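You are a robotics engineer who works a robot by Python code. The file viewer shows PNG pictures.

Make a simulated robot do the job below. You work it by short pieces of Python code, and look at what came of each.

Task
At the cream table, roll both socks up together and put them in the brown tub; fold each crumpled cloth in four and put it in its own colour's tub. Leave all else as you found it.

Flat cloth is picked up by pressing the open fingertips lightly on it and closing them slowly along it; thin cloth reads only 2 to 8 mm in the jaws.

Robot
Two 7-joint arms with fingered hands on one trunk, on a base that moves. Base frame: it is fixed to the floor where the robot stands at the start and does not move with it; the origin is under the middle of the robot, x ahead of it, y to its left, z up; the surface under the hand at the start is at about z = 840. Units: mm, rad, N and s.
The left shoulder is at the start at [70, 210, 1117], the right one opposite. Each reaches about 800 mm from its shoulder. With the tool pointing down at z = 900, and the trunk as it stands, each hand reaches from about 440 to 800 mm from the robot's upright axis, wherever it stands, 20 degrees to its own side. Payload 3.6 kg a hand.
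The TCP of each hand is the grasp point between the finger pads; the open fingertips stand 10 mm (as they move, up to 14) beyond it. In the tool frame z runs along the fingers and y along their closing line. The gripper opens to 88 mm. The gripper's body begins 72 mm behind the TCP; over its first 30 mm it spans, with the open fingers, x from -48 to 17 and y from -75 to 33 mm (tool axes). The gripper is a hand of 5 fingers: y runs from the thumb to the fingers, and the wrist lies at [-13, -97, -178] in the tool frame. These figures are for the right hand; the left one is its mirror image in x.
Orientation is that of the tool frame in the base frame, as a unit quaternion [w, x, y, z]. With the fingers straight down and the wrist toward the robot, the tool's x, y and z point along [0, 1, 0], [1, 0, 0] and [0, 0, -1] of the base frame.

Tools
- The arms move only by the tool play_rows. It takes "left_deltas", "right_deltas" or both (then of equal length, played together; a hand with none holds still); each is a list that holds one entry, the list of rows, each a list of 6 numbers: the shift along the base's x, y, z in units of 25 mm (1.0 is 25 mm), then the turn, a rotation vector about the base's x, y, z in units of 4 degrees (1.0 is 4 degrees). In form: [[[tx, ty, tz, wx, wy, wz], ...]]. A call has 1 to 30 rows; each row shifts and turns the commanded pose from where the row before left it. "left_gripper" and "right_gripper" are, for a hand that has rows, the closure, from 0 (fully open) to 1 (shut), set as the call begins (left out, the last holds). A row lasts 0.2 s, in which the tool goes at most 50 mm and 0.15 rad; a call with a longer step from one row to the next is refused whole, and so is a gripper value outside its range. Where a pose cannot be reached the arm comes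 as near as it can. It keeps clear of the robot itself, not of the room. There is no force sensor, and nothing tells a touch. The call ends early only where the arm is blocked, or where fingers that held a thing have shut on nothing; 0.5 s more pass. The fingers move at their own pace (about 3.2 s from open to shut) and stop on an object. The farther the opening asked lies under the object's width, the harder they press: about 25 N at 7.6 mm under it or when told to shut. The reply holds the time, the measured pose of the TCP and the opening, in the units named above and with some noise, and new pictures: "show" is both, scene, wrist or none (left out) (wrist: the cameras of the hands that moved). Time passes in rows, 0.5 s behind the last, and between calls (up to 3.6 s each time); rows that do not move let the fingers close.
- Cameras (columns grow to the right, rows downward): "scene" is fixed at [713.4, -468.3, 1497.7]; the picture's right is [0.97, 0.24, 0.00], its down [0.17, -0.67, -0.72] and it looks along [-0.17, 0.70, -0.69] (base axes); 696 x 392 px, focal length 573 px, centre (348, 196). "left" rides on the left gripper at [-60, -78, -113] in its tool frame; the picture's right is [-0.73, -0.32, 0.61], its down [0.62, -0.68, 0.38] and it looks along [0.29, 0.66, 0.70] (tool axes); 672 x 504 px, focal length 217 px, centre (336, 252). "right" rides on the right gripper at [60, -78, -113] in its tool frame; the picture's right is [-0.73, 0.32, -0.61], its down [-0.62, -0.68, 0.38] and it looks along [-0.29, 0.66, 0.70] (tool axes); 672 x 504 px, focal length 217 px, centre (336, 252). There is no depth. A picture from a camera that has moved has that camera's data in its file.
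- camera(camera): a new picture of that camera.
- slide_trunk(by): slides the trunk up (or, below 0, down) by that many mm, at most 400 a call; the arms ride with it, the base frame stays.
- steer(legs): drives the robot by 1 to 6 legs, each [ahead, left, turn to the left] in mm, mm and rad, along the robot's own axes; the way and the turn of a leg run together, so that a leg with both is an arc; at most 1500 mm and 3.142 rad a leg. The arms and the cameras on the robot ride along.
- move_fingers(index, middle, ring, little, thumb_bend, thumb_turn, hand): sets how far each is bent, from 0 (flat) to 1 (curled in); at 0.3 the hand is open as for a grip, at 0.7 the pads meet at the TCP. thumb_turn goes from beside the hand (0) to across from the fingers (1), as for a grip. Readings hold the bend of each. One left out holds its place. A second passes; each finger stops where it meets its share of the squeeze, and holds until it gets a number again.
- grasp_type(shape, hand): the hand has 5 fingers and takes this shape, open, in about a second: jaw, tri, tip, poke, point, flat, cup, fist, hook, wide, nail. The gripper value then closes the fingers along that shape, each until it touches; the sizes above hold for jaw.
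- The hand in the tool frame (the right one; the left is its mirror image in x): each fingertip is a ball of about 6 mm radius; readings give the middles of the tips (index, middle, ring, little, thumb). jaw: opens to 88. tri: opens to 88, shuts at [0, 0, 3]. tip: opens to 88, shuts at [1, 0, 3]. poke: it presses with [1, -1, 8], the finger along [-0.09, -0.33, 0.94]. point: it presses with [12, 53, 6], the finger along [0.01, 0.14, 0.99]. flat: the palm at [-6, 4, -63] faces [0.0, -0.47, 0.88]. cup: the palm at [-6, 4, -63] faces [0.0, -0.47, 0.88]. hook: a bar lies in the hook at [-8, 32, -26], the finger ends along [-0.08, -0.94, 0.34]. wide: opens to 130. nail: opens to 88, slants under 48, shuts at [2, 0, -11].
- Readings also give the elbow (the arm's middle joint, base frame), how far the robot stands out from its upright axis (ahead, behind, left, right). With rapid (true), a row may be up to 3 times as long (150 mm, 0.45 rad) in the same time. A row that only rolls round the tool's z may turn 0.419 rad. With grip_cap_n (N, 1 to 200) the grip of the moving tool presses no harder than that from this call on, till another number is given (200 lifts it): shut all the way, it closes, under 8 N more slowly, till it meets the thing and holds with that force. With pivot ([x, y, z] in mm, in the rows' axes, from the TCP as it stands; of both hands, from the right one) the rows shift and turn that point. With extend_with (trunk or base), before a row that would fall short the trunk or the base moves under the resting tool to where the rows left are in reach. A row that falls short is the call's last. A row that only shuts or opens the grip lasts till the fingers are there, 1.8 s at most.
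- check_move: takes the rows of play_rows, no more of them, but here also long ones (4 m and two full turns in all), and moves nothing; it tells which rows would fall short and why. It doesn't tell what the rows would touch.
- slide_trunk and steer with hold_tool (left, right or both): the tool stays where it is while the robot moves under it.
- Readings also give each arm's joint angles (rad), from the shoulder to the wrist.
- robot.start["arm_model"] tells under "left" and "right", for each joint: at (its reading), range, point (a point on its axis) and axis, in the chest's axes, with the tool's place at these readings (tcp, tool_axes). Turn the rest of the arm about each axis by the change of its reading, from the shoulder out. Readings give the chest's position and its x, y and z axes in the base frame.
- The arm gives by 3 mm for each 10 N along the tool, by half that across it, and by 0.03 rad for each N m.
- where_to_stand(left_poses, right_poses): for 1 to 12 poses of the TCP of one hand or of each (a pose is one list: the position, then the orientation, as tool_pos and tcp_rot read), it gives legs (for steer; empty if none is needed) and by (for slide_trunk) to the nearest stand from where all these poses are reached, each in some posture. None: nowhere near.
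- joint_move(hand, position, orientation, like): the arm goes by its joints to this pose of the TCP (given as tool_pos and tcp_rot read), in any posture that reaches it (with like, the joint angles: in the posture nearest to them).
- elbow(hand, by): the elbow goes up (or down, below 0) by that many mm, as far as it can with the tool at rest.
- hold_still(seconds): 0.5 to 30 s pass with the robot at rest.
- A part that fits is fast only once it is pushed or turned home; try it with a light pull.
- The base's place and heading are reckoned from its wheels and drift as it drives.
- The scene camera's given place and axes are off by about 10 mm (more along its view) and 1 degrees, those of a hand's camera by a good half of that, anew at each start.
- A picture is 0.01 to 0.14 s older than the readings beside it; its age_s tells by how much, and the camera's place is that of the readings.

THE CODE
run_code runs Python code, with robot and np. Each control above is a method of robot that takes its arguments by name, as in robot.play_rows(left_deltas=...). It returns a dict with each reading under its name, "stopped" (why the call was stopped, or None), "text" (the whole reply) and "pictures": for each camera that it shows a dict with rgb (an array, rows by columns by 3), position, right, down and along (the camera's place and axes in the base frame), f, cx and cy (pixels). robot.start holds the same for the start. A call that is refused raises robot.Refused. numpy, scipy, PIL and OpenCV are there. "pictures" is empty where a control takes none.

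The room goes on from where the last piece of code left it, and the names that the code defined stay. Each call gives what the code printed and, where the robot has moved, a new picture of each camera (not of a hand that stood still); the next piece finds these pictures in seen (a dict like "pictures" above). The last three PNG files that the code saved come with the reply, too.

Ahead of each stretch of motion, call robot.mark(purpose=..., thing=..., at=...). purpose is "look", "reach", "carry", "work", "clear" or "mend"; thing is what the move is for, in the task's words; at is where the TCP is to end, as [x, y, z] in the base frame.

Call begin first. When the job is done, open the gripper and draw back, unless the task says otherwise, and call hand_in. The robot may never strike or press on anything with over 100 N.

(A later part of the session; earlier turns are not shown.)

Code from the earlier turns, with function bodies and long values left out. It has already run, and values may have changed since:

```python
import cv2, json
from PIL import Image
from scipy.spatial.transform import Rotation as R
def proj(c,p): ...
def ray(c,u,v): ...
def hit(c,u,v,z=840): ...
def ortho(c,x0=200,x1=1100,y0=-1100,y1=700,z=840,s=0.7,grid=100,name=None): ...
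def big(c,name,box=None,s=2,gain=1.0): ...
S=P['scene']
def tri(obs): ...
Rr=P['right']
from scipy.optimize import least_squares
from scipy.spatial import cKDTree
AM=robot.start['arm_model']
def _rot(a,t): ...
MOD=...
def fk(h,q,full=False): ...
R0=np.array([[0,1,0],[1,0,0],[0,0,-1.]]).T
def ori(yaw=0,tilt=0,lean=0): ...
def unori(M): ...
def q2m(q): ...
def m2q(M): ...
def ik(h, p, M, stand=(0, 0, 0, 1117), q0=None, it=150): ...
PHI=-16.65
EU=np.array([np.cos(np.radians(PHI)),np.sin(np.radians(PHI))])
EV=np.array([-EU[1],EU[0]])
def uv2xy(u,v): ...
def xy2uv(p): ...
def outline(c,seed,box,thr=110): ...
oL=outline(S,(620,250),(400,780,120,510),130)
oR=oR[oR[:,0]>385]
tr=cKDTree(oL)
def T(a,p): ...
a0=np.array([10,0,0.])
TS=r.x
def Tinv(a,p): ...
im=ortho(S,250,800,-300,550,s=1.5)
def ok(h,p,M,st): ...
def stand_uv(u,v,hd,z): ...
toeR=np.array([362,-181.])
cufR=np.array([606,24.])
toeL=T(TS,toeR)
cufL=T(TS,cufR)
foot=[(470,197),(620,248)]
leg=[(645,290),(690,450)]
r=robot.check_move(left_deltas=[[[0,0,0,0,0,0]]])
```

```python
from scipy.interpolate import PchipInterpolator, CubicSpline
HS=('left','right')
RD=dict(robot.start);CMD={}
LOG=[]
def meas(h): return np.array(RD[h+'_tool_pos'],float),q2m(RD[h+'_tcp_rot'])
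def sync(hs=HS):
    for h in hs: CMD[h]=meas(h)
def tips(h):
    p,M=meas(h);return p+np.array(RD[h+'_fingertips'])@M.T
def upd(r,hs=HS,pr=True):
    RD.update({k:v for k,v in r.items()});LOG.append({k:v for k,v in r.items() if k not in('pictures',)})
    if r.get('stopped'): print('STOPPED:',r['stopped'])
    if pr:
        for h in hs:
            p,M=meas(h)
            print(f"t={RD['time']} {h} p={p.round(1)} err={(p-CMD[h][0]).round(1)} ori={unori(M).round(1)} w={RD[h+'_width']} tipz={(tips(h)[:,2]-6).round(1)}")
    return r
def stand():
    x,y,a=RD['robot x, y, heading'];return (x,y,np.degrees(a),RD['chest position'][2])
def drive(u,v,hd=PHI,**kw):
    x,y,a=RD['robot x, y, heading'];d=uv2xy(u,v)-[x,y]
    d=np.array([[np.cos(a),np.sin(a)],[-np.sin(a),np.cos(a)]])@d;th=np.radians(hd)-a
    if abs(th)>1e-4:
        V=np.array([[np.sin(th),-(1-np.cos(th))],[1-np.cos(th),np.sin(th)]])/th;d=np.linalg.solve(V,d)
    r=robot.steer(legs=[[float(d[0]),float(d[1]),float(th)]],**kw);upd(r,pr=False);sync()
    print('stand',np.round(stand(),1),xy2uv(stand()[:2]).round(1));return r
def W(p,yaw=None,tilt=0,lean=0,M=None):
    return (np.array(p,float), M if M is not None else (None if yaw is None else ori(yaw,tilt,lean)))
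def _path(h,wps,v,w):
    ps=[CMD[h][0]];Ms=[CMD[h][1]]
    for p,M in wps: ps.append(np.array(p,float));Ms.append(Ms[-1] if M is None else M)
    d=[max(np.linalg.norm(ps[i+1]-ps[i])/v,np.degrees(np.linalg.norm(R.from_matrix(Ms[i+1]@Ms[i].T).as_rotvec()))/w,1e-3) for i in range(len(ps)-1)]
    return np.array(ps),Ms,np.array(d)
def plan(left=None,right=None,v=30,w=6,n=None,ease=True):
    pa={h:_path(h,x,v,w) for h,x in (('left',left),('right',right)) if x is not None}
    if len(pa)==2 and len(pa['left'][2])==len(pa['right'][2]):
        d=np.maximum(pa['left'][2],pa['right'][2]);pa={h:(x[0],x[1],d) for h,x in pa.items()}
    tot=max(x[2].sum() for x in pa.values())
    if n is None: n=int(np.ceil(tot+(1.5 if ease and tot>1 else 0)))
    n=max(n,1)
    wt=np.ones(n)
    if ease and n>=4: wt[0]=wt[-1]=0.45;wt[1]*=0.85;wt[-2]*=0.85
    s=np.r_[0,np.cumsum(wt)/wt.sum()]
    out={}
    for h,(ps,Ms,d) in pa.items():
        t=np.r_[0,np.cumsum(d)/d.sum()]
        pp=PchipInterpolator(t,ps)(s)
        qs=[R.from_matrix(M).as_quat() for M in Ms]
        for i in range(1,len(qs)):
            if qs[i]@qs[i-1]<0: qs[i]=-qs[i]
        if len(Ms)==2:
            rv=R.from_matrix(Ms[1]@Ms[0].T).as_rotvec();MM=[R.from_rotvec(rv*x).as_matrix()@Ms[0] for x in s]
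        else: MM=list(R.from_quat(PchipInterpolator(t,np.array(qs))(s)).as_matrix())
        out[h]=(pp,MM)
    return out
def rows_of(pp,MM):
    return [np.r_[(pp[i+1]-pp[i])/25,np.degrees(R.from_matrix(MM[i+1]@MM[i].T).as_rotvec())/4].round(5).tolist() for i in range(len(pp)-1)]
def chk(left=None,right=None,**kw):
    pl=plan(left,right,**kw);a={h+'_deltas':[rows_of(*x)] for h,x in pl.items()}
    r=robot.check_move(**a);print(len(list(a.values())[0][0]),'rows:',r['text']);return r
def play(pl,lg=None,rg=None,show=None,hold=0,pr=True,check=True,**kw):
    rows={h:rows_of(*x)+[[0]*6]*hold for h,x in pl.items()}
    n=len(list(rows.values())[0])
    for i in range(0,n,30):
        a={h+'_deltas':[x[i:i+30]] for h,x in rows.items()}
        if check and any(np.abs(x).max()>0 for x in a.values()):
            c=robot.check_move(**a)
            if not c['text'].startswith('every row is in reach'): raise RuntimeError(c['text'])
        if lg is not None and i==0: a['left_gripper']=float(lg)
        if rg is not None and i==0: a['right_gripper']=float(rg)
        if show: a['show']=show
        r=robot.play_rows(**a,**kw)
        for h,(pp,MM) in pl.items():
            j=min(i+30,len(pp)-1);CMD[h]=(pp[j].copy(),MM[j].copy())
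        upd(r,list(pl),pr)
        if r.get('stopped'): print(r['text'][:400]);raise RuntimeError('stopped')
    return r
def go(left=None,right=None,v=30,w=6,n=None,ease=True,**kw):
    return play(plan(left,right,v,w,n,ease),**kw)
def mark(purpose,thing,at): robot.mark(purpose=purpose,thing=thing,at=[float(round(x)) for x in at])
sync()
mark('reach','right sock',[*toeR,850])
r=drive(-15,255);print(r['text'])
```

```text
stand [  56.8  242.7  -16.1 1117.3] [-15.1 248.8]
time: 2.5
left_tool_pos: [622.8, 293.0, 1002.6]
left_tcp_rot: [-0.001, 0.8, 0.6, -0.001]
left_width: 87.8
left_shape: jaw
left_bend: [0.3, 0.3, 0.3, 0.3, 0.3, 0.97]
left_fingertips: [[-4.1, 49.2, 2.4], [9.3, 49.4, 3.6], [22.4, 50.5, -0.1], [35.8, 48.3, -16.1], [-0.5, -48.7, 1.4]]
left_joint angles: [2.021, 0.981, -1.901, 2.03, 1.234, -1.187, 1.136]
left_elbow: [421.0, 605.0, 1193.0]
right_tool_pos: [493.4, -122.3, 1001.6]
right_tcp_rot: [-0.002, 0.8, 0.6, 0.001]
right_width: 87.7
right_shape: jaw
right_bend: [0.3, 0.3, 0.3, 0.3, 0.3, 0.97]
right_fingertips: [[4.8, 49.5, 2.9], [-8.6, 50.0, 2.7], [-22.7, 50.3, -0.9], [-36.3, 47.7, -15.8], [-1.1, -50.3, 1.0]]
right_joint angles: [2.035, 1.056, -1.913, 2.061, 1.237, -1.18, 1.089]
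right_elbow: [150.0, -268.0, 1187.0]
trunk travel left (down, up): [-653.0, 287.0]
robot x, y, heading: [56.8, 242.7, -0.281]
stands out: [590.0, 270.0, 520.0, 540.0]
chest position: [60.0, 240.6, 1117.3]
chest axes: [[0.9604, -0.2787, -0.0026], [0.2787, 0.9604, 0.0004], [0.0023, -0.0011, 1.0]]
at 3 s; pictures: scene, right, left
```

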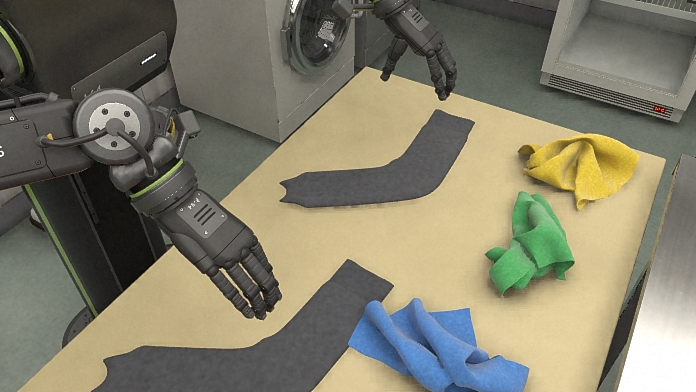

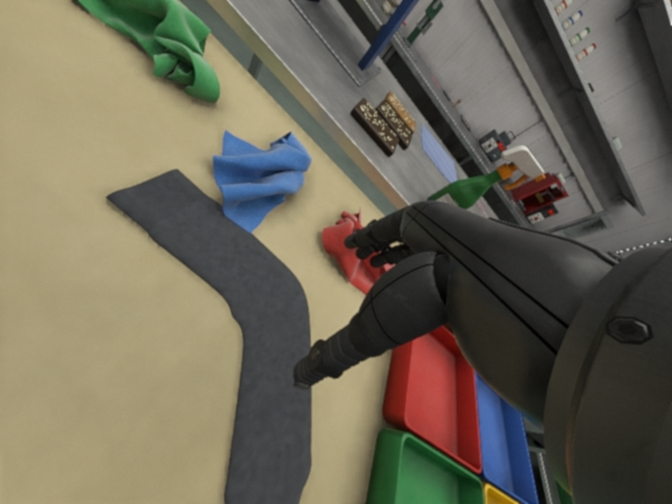

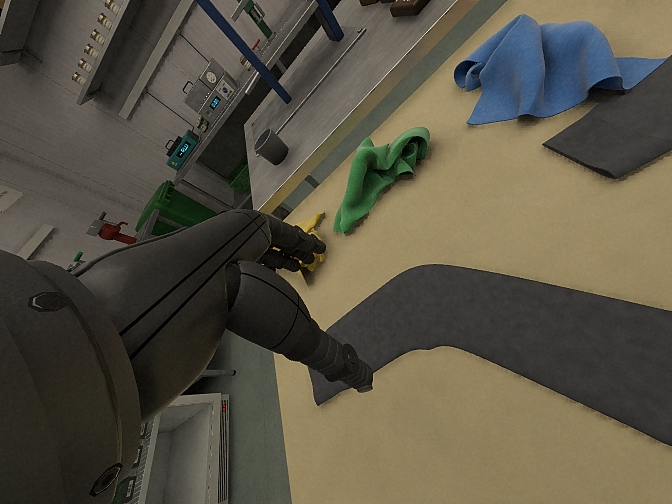

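```python
P1=dict(seen)
oRf=outline(seen['scene'],(560,-60),(300,700,-260,100),130)
for k in ('left','right'):
    im=ortho(seen[k],150,950,-750,550,s=1.0)
    for p in np.vstack([oL,oRf]): cv2.circle(im,(int((550-p[1])),int((950-p[0]))),0,(255,0,0),-1)
    Image.fromarray(im).save(f'o_{k}.png')
big(seen['left'],'a.png',box=(400,0,672,220),s=4,gain=1.5)
```

```text
at 3 s; pictures: o_left.png, o_right.png, a.png
```

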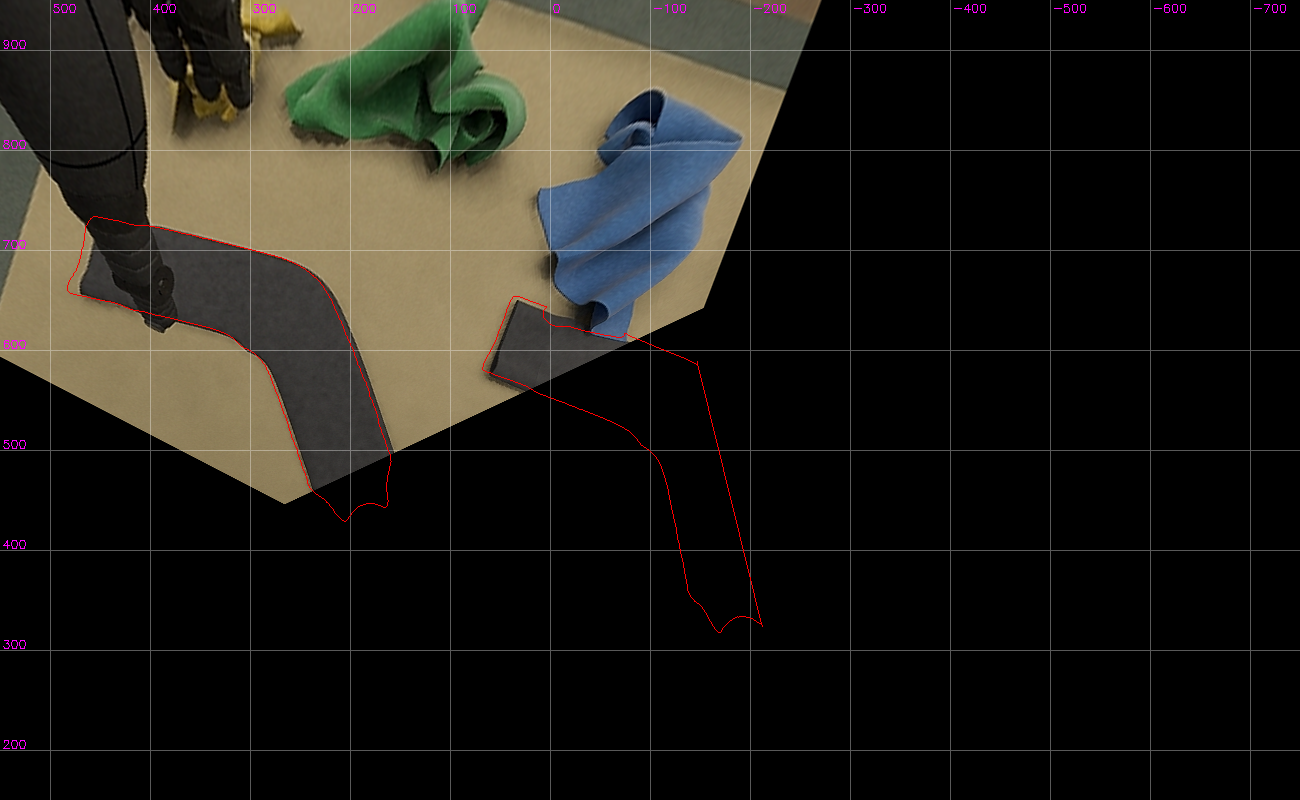

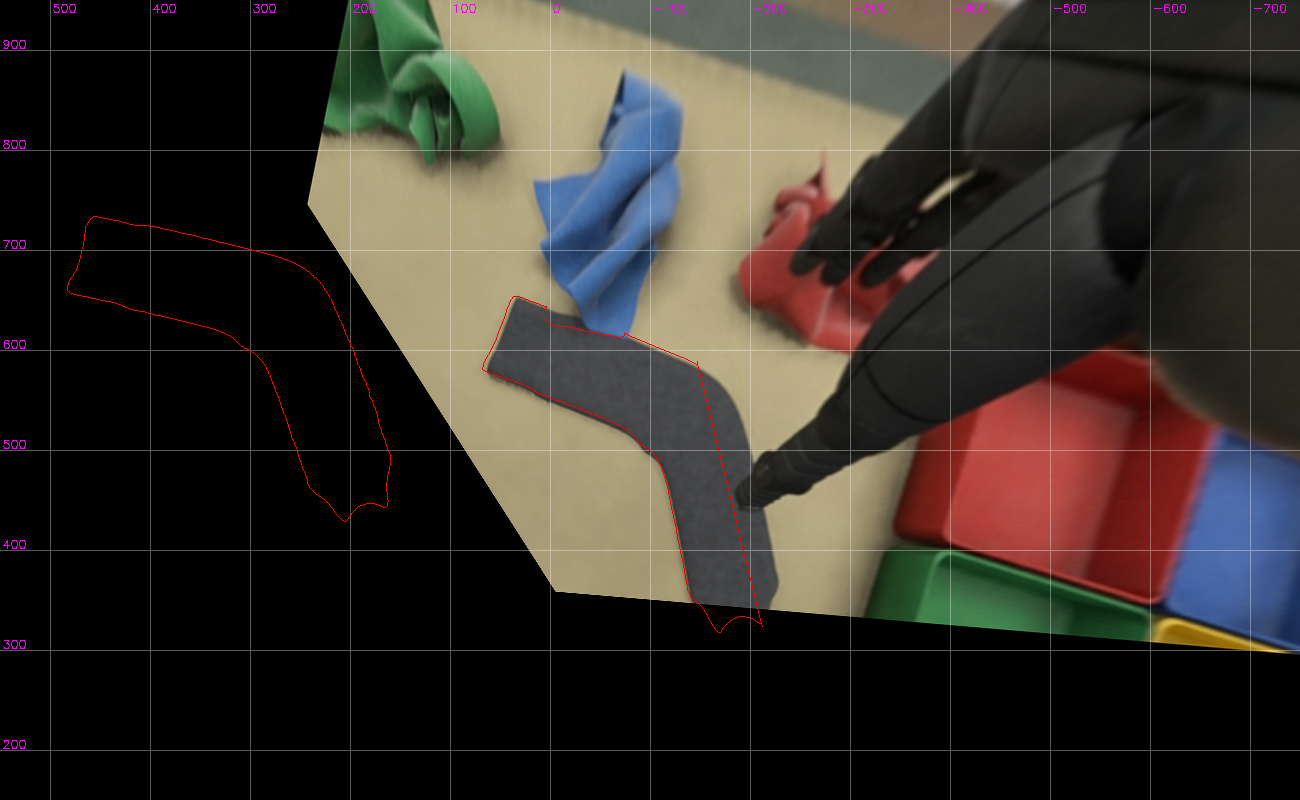

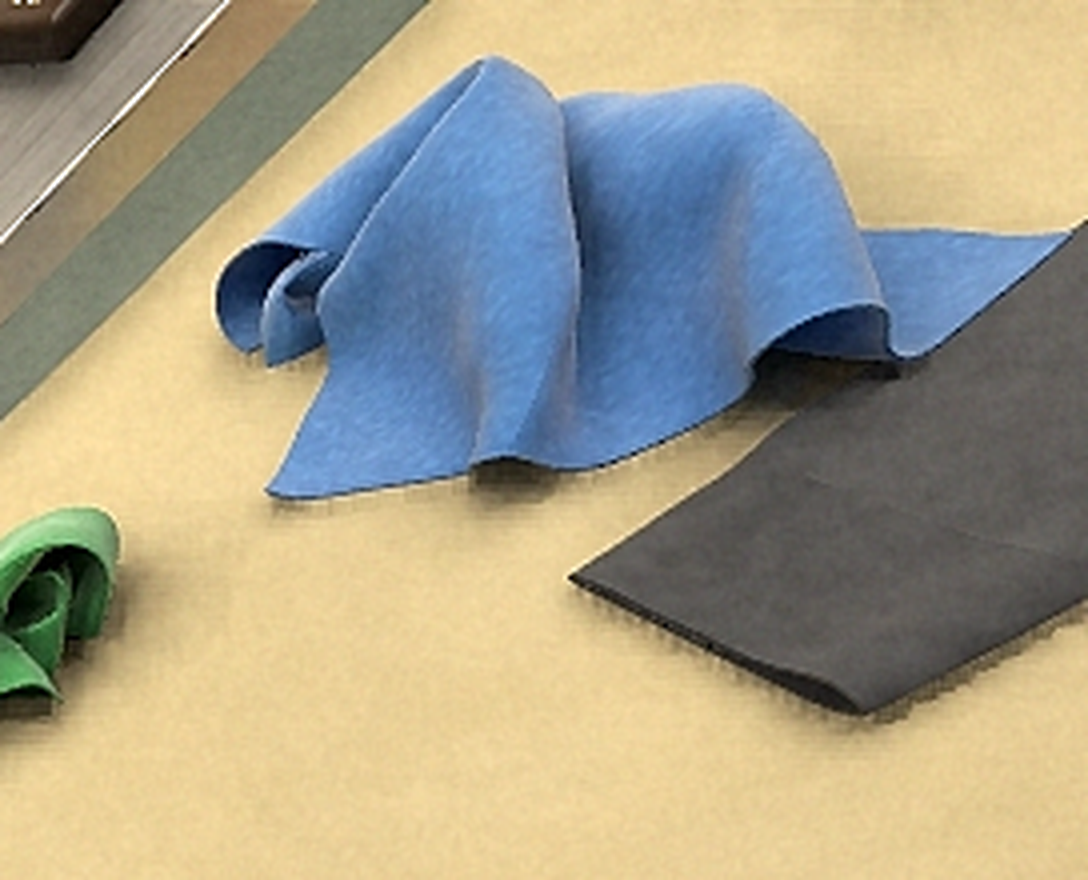

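```python
toeR=np.array([377,-179.]);cufR=np.array([600,12.])
mark('reach','right sock',[*toeR,850])
r=go(left=[W([605,110,965],-20),W([*cufR,872],-23)],right=[W([400,-168,935],3),W([*toeR,872],11)],lg=0.45,rg=0.45)
for h in HS: print(RD[h+'_fingertips'],RD[h+'_bend'],RD[h+'_joint angles'])
print(RD['chest position'])
```

```text
t=6.4 left p=[599.1  12.5 872.8] err=[-0.9  0.5  0.8] ori=[-22.8  -0.    0. ] w=47.5 tipz=[863.2 864.  866.3 877.2 863.6]
t=6.4 right p=[ 376.6 -178.5  873. ] err=[-0.4  0.5  1. ] ori=[11.  -0.  -0.2] w=48.1 tipz=[864.5 863.8 866.8 878.3 864.8]
[[-4.7, 30.2, 3.6], [9.0, 30.1, 2.8], [23.6, 31.6, 0.5], [34.4, 33.1, -10.4], [0.6, -30.3, 3.2]] [0.48, 0.48, 0.48, 0.47, 0.49, 1.0] [1.667, 0.101, -1.913, 1.414, 1.045, -1.075, 1.435]
[[5.0, 30.1, 2.5], [-9.3, 30.4, 3.2], [-23.2, 31.4, 0.3], [-35.7, 32.9, -11.2], [0.1, -30.7, 2.2]] [0.48, 0.48, 0.48, 0.48, 0.48, 1.0] [1.815, 1.581, -2.047, 2.213, 1.272, -0.754, 0.25]
[59.6, 239.4, 1116.9]
at 6 s; pictures: scene, right, left
```

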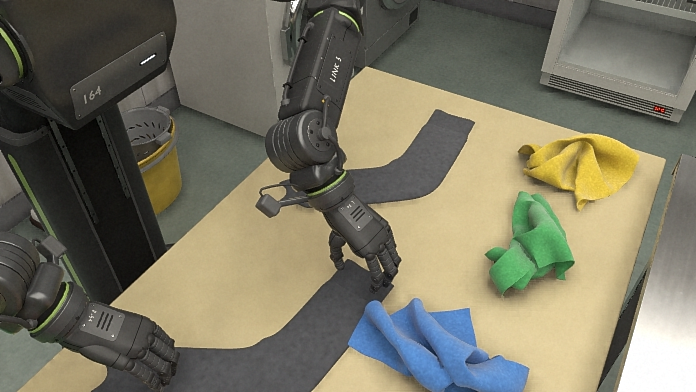

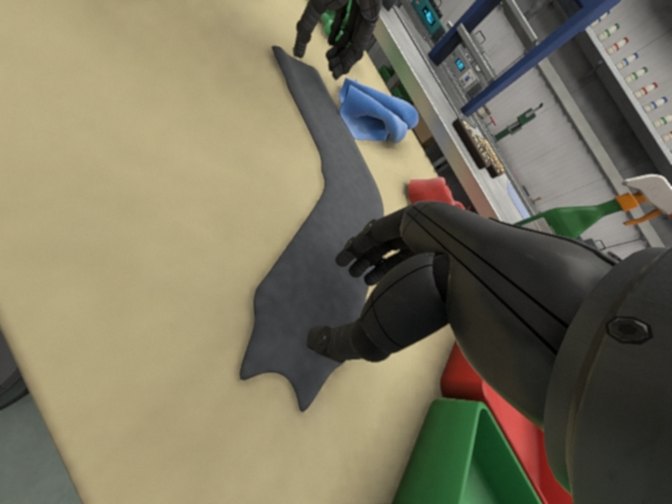

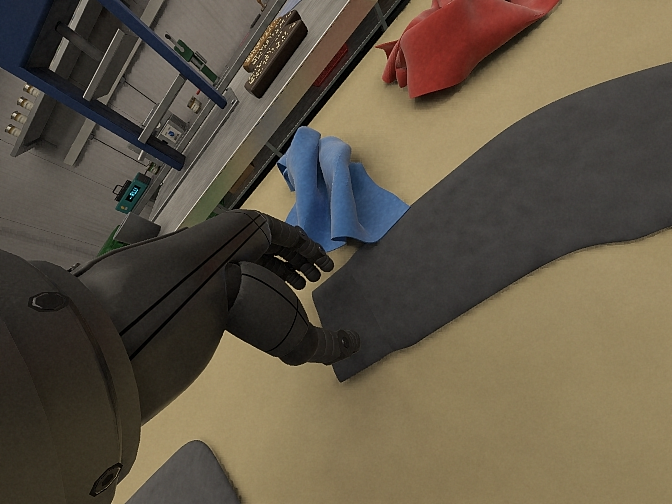

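```python
def overlay(k,name,box,s=3,c=None,gain=1.3,extra=(),z=843):
    c=c or seen[k];x0,x1,y0,y1=box
    im=np.clip(ortho(c,x0,x1,y0,y1,z=z,s=s,grid=50).astype(float)*gain,0,255).astype('u1')
    for h in HS:
        for p in tips(h): cv2.circle(im,(int((y1-p[1])*s),int((x1-p[0])*s)),int(6*s),(0,255,255),1)
    for p in extra: cv2.circle(im,(int((y1-p[1])*s),int((x1-p[0])*s)),2,(255,0,0),-1)
    Image.fromarray(im).save(name)
P2=dict(seen)
overlay('left','a.png',(520,700,-100,100),extra=oRf[::6]);overlay('right','b.png',(290,470,-280,-80),extra=oRf[::6])
r=go(left=[W([*cufR,850])],right=[W([*toeR,850])],v=7,show='both')
for h in HS: print(RD[h+'_fingertips'],RD[h+'_bend'])
```

```text
t=8.0 left p=[599.   12.9 851.3] err=[-1.   0.9  1.3] ori=[-22.8  -0.    0. ] w=47.7 tipz=[841.7 842.5 844.8 855.7 842.1]
t=8.0 right p=[ 376.  -177.9  851.9] err=[-1.   1.1  1.9] ori=[11.   0.1 -0.1] w=48.1 tipz=[843.4 842.8 845.7 857.2 843.7]
[[-4.7, 30.2, 3.6], [9.0, 30.1, 2.8], [23.6, 31.6, 0.5], [34.4, 33.1, -10.4], [0.6, -30.3, 3.2]] [0.48, 0.48, 0.48, 0.47, 0.49, 1.0]
[[5.0, 30.1, 2.5], [-9.3, 30.4, 3.2], [-23.2, 31.4, 0.3], [-35.7, 32.9, -11.2], [0.1, -30.7, 2.2]] [0.48, 0.48, 0.48, 0.48, 0.48, 1.0]
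at 8 s; pictures: scene, right, left, a.png, b.png
```

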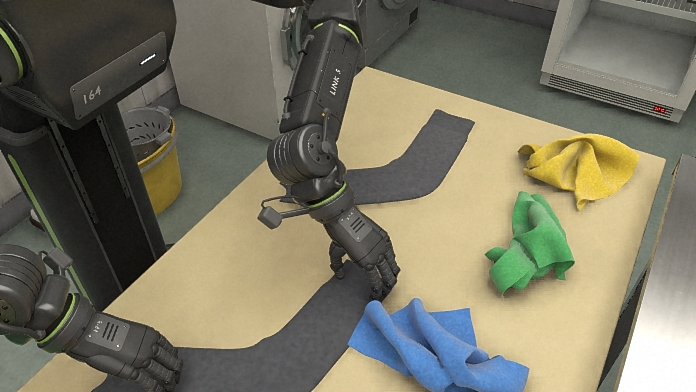

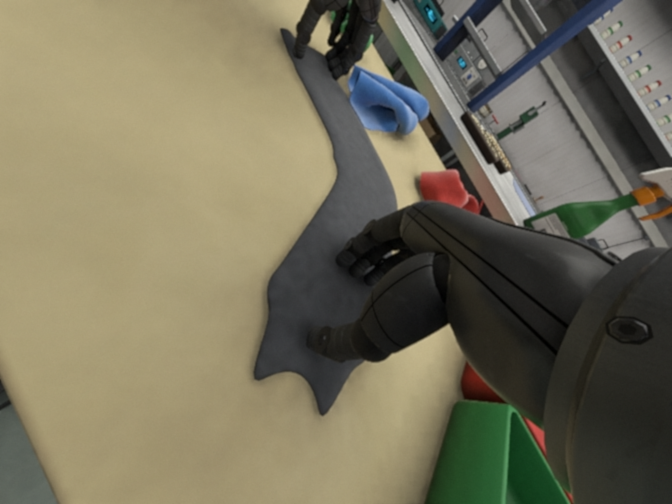

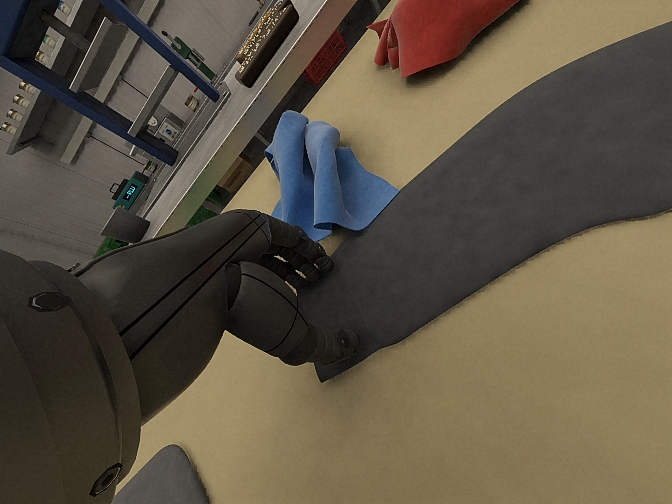

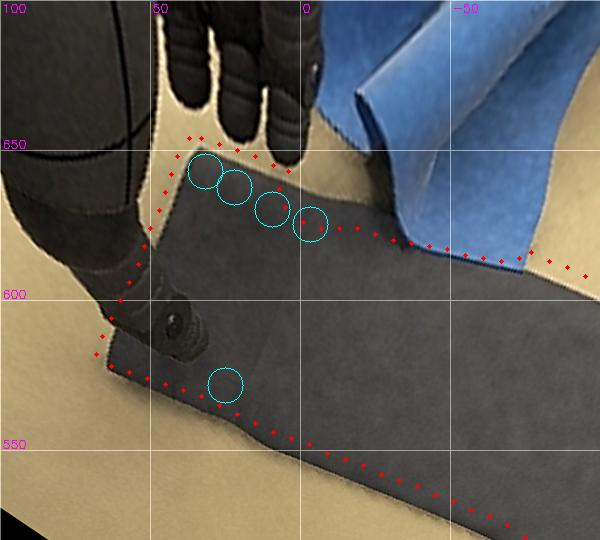

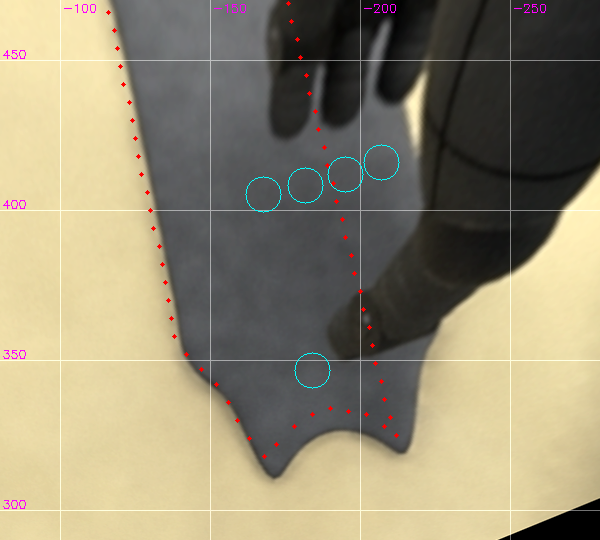

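```python
r=go(left=[W([*cufR,848.8])],right=[W([*toeR,849])],n=1,hold=10,lg=1,rg=1,show='both')
for h in HS: print(RD[h+'_fingertips'],RD[h+'_bend'])
```

```text
t=11.0 left p=[598.3  12.5 851.7] err=[-1.7  0.5  2.9] ori=[-22.8  -0.1  -0.1] w=0.0 tipz=[841.2 842.9 844.3 855.3 842.1]
t=11.0 right p=[ 376.2 -177.6  852.4] err=[-0.8  1.4  3.4] ori=[11.   0.1 -0.1] w=0.0 tipz=[843.4 842.3 843.9 856.8 843.6]
[[-5.6, 2.8, 4.5], [8.5, 1.9, 2.8], [22.8, -1.4, 1.4], [36.3, -0.3, -9.7], [-1.6, -9.9, 3.6]] [0.69, 0.71, 0.72, 0.72, 0.69, 1.0]
[[5.8, 1.9, 3.0], [-5.3, 4.3, 4.1], [-22.5, -0.6, 2.5], [-35.5, -0.4, -10.3], [0.0, -8.4, 2.8]] [0.7, 0.7, 0.72, 0.72, 0.7, 1.0]
at 11 s; pictures: scene, right, left
```

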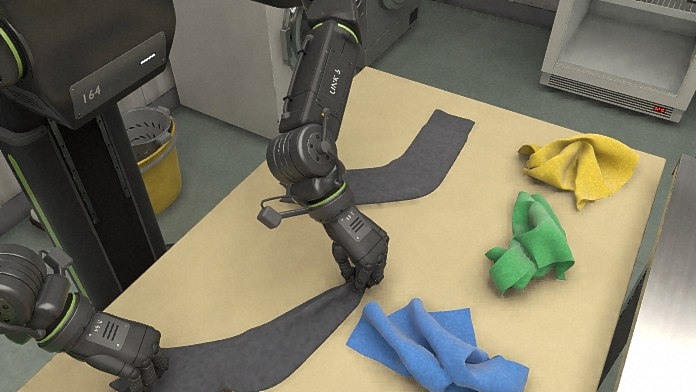

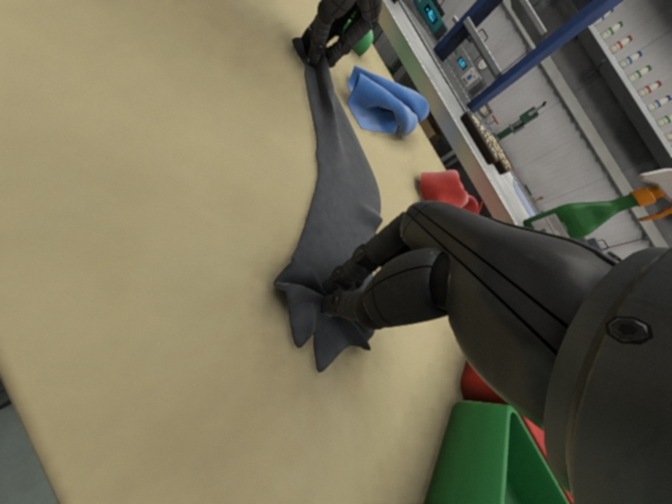

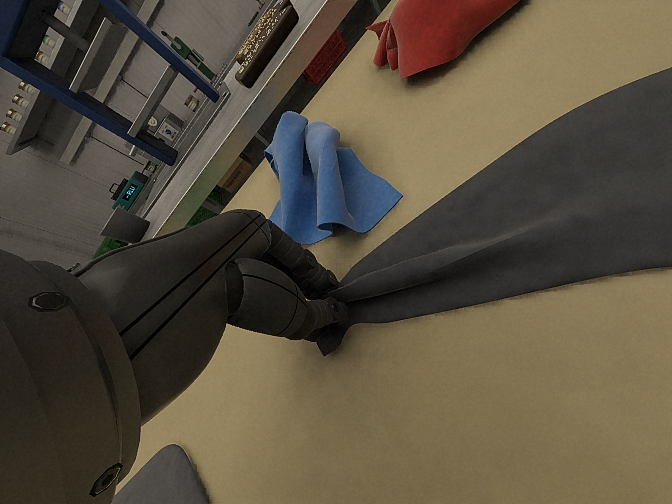

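```python
toeL=T(TS,toeR+[0,2])+[0,-2];cufL=T(TS,cufR+[0,2])+[0,-2];print(toeL,cufL)
nrm=np.array([0.75,-0.66]);ch=np.array([0.66,0.75])
mark('carry','right sock onto left sock',[*toeL,852])
a=toeL+nrm*70+ch*3;b=cufL+nrm*70-ch*3
r=go(left=[W([*(cufR+[-3,3]),900],-23),W([*(cufR*.75+b*.25),985],-21),W([*b,990],-15)],right=[W([*(toeR+[3,8]),900],11),W([*(toeR*.75+a*.25),985],13),W([*a,990],19)],v=28,show='both')
```

```text
[494.47916974 203.57575972] [688.015021   424.37855471]
t=16.0 left p=[737.7 377.  990.4] err=[-0.8  1.1  0.4] ori=[-15.1   0.1   0.2] w=0.0 tipz=[979.9 981.6 983.1 994.2 981.9]
t=16.0 right p=[547.8 160.3 990.6] err=[-1.2  0.7  0.6] ori=[19.2  0.1 -0.1] w=0.0 tipz=[980.1 980.4 982.1 995.  981.4]
at 16 s; pictures: scene, right, left
```

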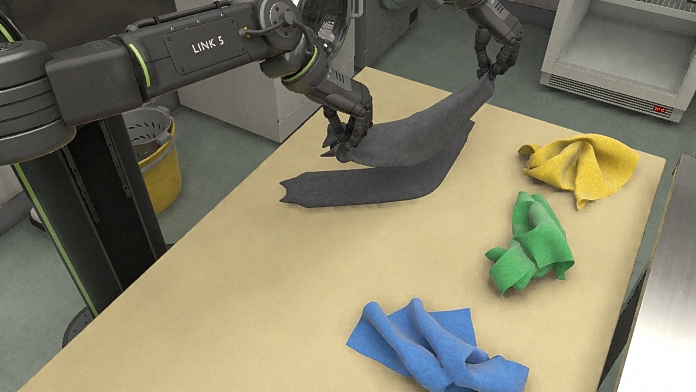

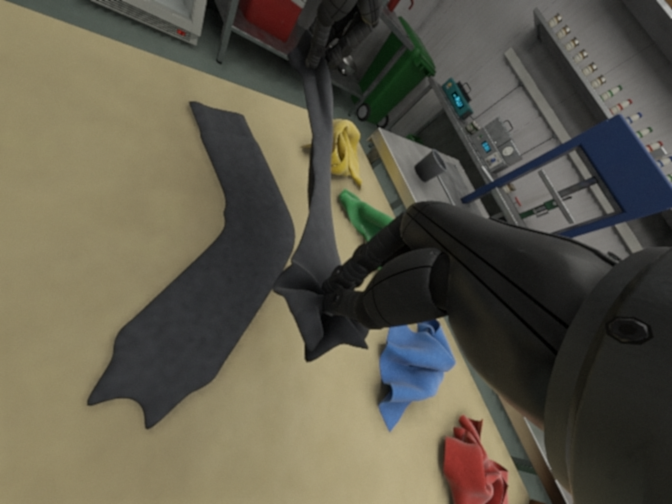

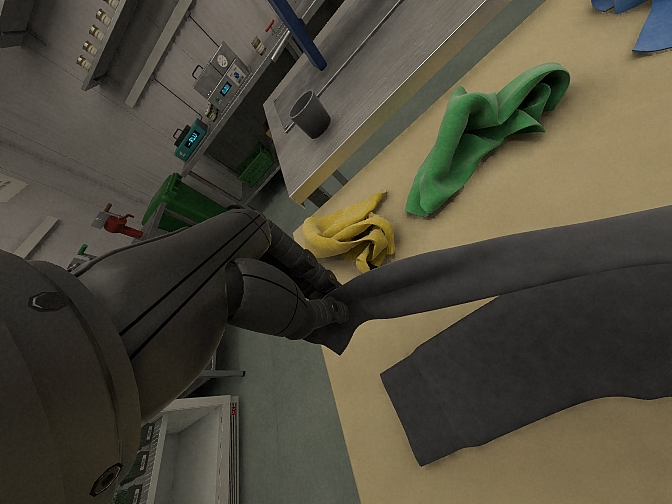

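```python
P3=dict(seen)
big(seen['scene'],'a.png',box=(260,40,540,230),s=5,gain=1.5)
big(seen['right'],'b.png',box=(200,20,440,380),s=3,gain=1.5)
S3=seen['scene']
for z in (860,880,900,920): 
    p=hit(S3,415,163,z);print(p.round(),(p[:2]-a)@nrm,(p[:2]-a)@ch,proj(seen['right'],p)[0].round(),proj(seen['left'],p)[0].round())
```

```text
[646. 287. 860.] -11.571334568011729 159.69055808830777 [264. 203.] [577. 324.]
[648. 264. 880.] 5.657235564607319 143.3159640817094 [282. 209.] [604. 291.]
[650. 240. 900.] 22.885805697226367 126.94137007511101 [301. 215.] [636. 252.]
[652. 216. 920.] 40.11437582984533 110.56677606851255 [321. 223.] [677. 201.]
at 16 s; pictures: a.png, b.png
```

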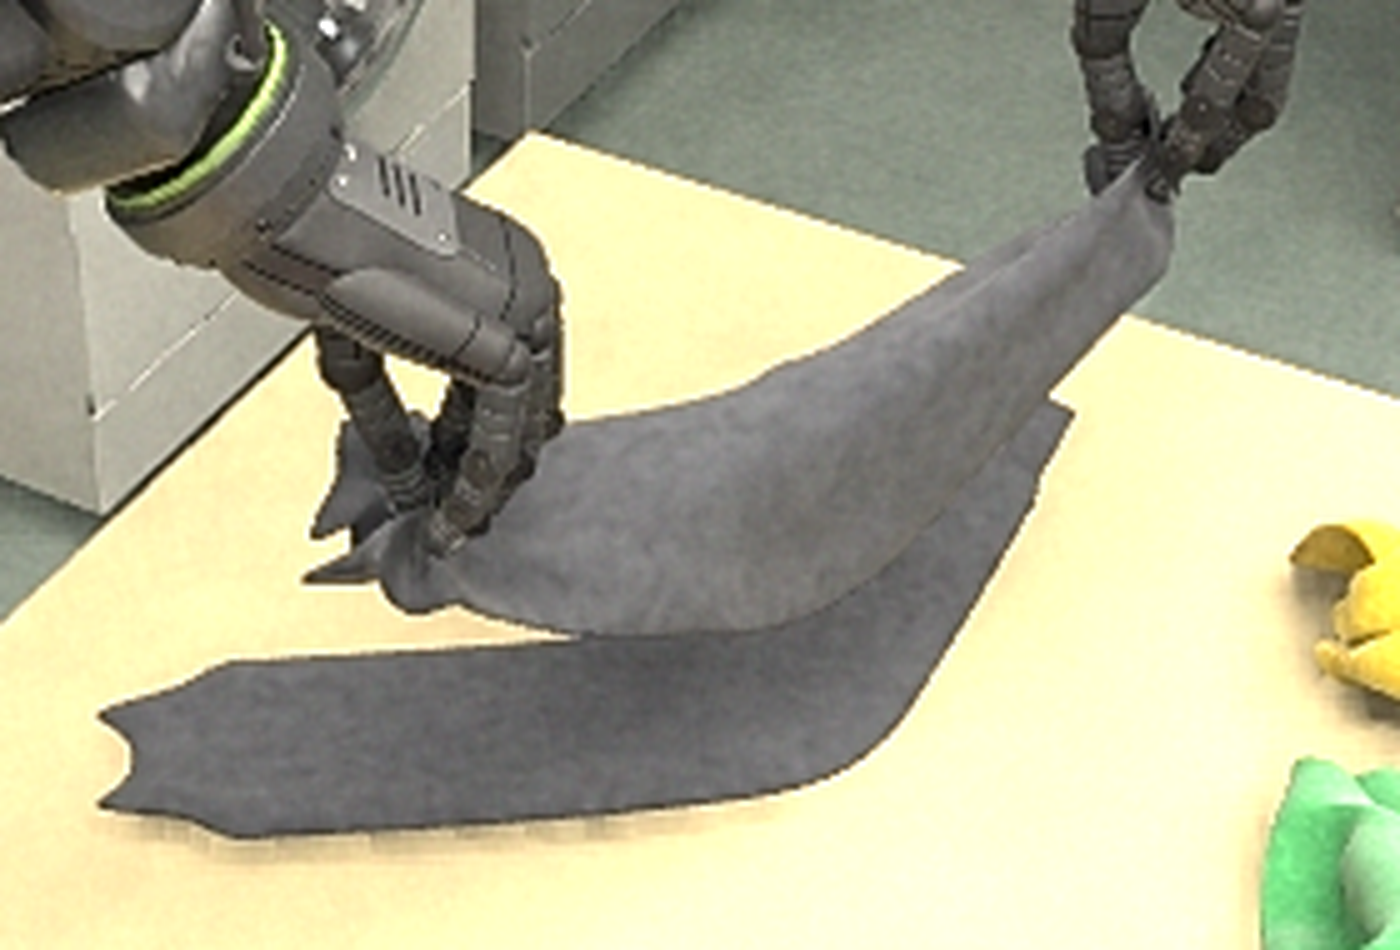

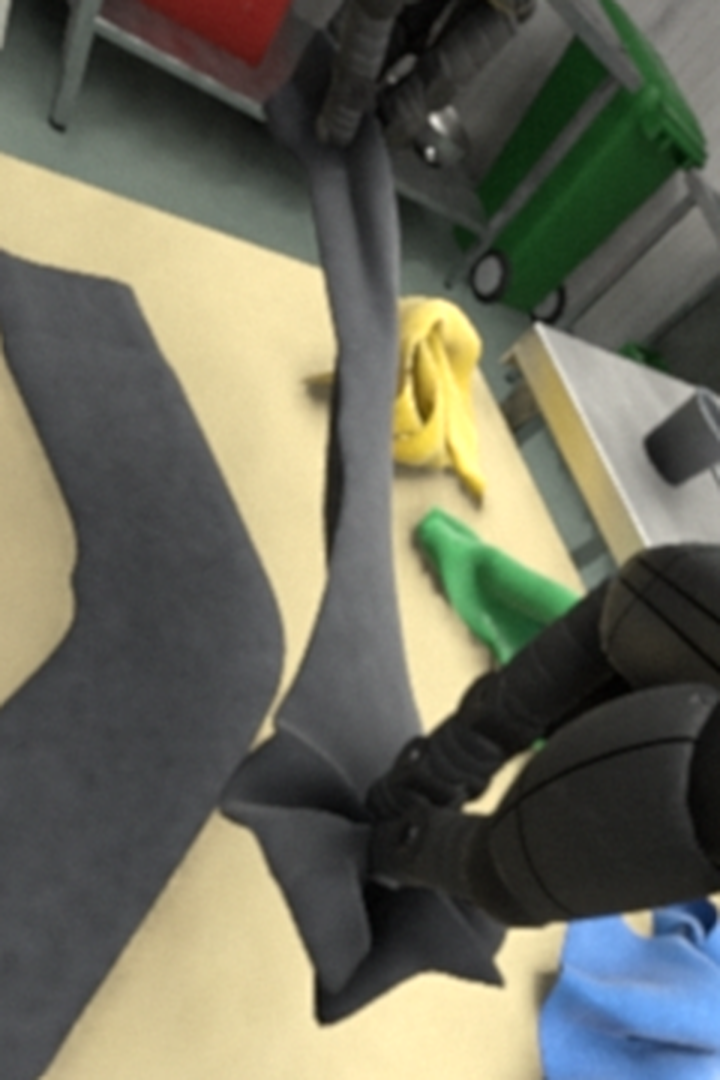

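```python
prof=[(64,925,3),(35,895,2),(9,870,0),(0,855,0)]
r=go(left=[W([*(cufL+nrm*o-ch*c),z]) for o,z,c in prof],right=[W([*(toeL+nrm*o+ch*c),z]) for o,z,c in prof],v=16,show='both')
overlay('scene','a.png',(380,780,100,520),s=2,extra=oL[::6])
```

```text
t=18.9 left p=[686.9 424.7 855.9] err=[-1.1  0.3  0.9] ori=[-15.1   0.1   0.2] w=0.0 tipz=[845.4 847.1 848.6 859.7 847.4]
t=18.9 right p=[493.4 204.1 856.9] err=[-1.1  0.5  1.9] ori=[19.2 -0.  -0.2] w=0.0 tipz=[846.4 846.7 851.  861.3 847.7]
at 19 s; pictures: scene, right, left, a.png
```

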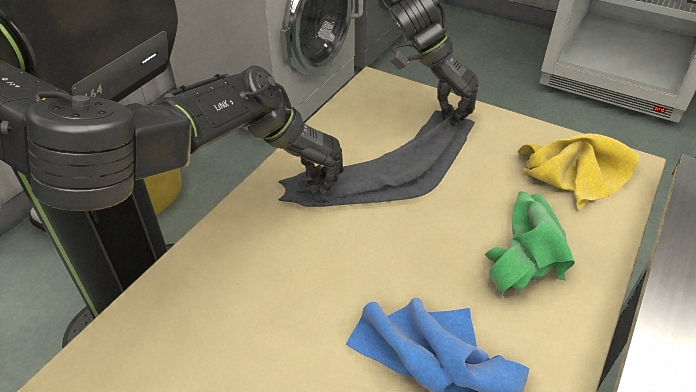

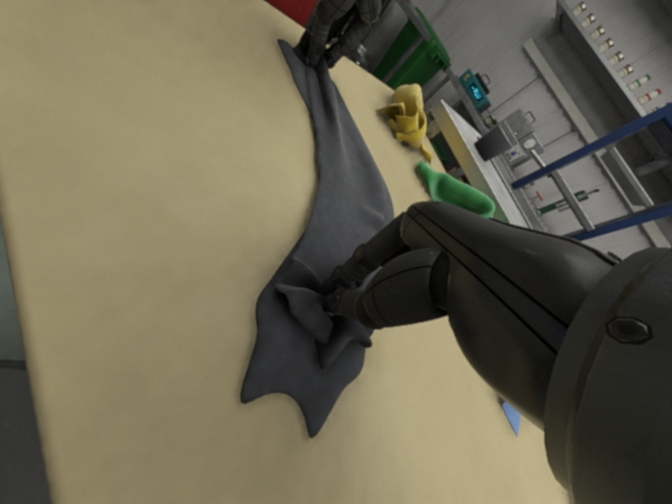

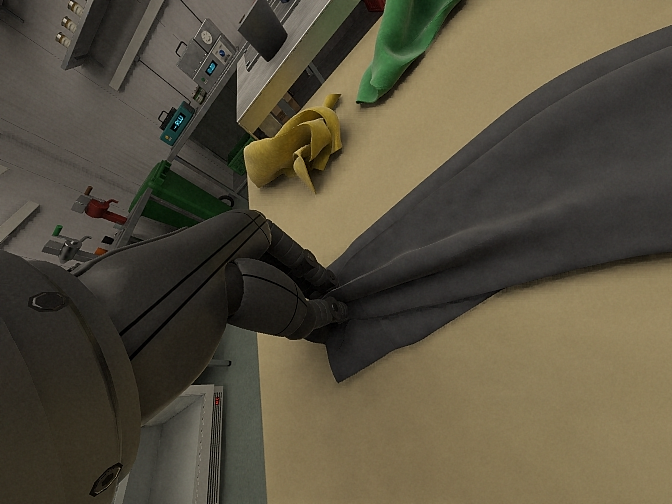

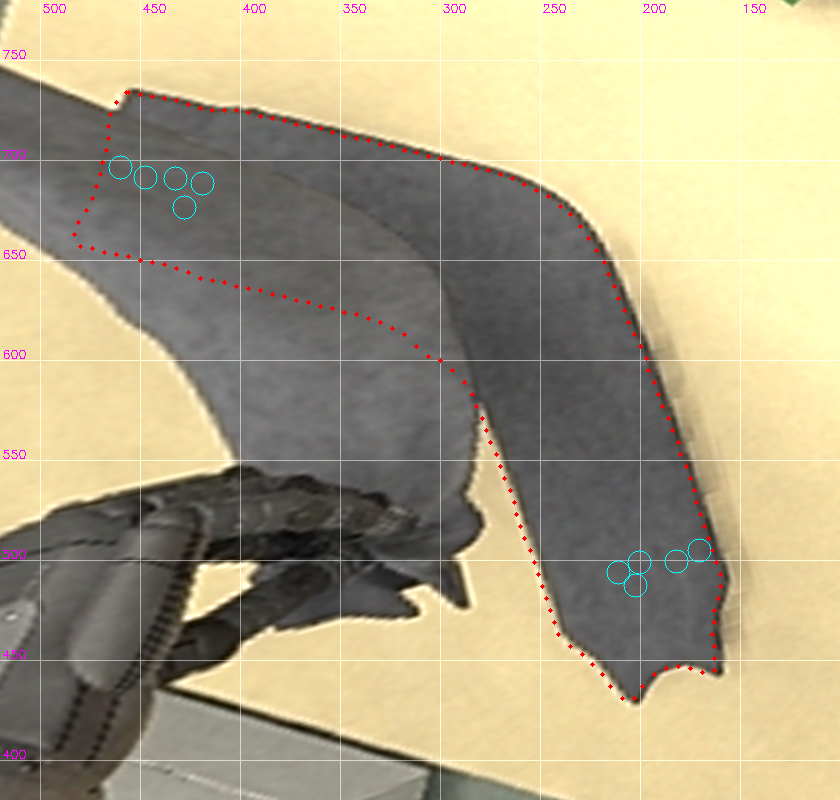

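```python
mark('clear','socks',[*toeL,900])
d19=np.array([np.cos(np.radians(19)),np.sin(np.radians(19))])
r=go(left=[W([*cufL,855])],right=[W([*(toeL-6*d19),856])],n=8,lg=0.45,rg=0.42)
r=go(left=[W([*cufL,895]),W([670,415,960],-40)],right=[W([*(toeL-6*d19),895]),W([470,150,950],15)],v=25,show='both')
```

```text
t=21.5 left p=[687.2 425.2 855.5] err=[-0.8  0.8  0.5] ori=[-15.    0.1   0.2] w=47.9 tipz=[845.7 846.7 849.3 859.2 847.8]
t=21.5 right p=[488.2 202.1 856.9] err=[-0.6  0.5  0.9] ori=[19.2 -0.  -0.2] w=50.8 tipz=[848.2 848.1 850.7 860.8 848.9]
t=23.8 left p=[669.7 415.9 961. ] err=[-0.3  0.9  1. ] ori=[-39.9   0.2   0.2] w=47.9 tipz=[951.2 952.2 954.9 964.7 953.3]
t=23.8 right p=[469.3 151.  950.9] err=[-0.7  1.   0.9] ori=[15.2  0.2 -0. ] w=50.8 tipz=[942.3 942.2 944.8 954.8 942.8]
at 24 s; pictures: scene, right, left
```

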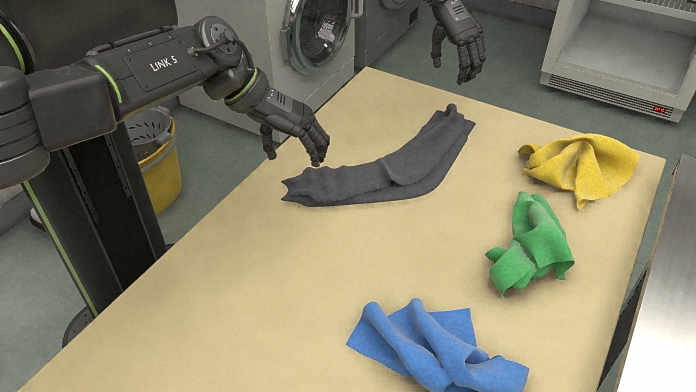

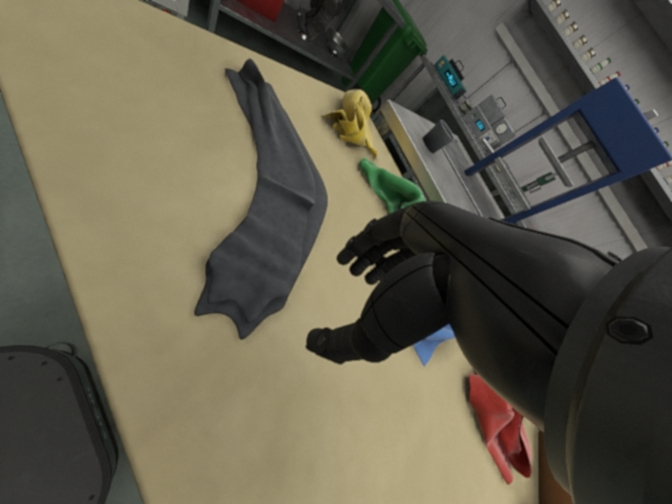

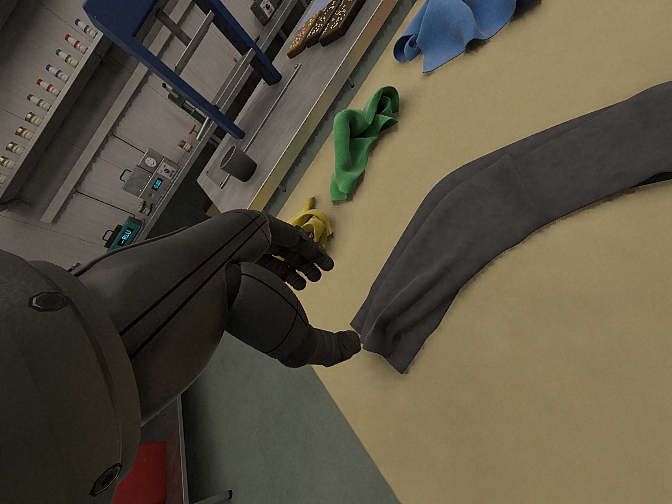

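```python
P4=dict(seen)
big(seen['scene'],'a.png',box=(260,80,500,220),s=6,gain=1.5)
overlay('right','b.png',(380,780,100,520),s=2.2,extra=oL[::6],gain=1.6)
overlay('left','c.png',(380,780,100,520),s=2.2,extra=oL[::6],gain=2)
for z in (150,250,350):
    print(z,[xy2uv(hit(seen['right'],u,v,z)).round() for u,v in [(78,355),(115,450),(0,346),(108,500)]])
```

```text
150 [array([201., 408.]), array([206., 148.]), array([ 98., 495.]), array([172.,  58.])]
250 [array([213., 395.]), array([218., 163.]), array([121., 472.]), array([187.,  83.])]
350 [array([224., 382.]), array([229., 179.]), array([144., 450.]), array([202., 109.])]
at 24 s; pictures: a.png, b.png, c.png
```

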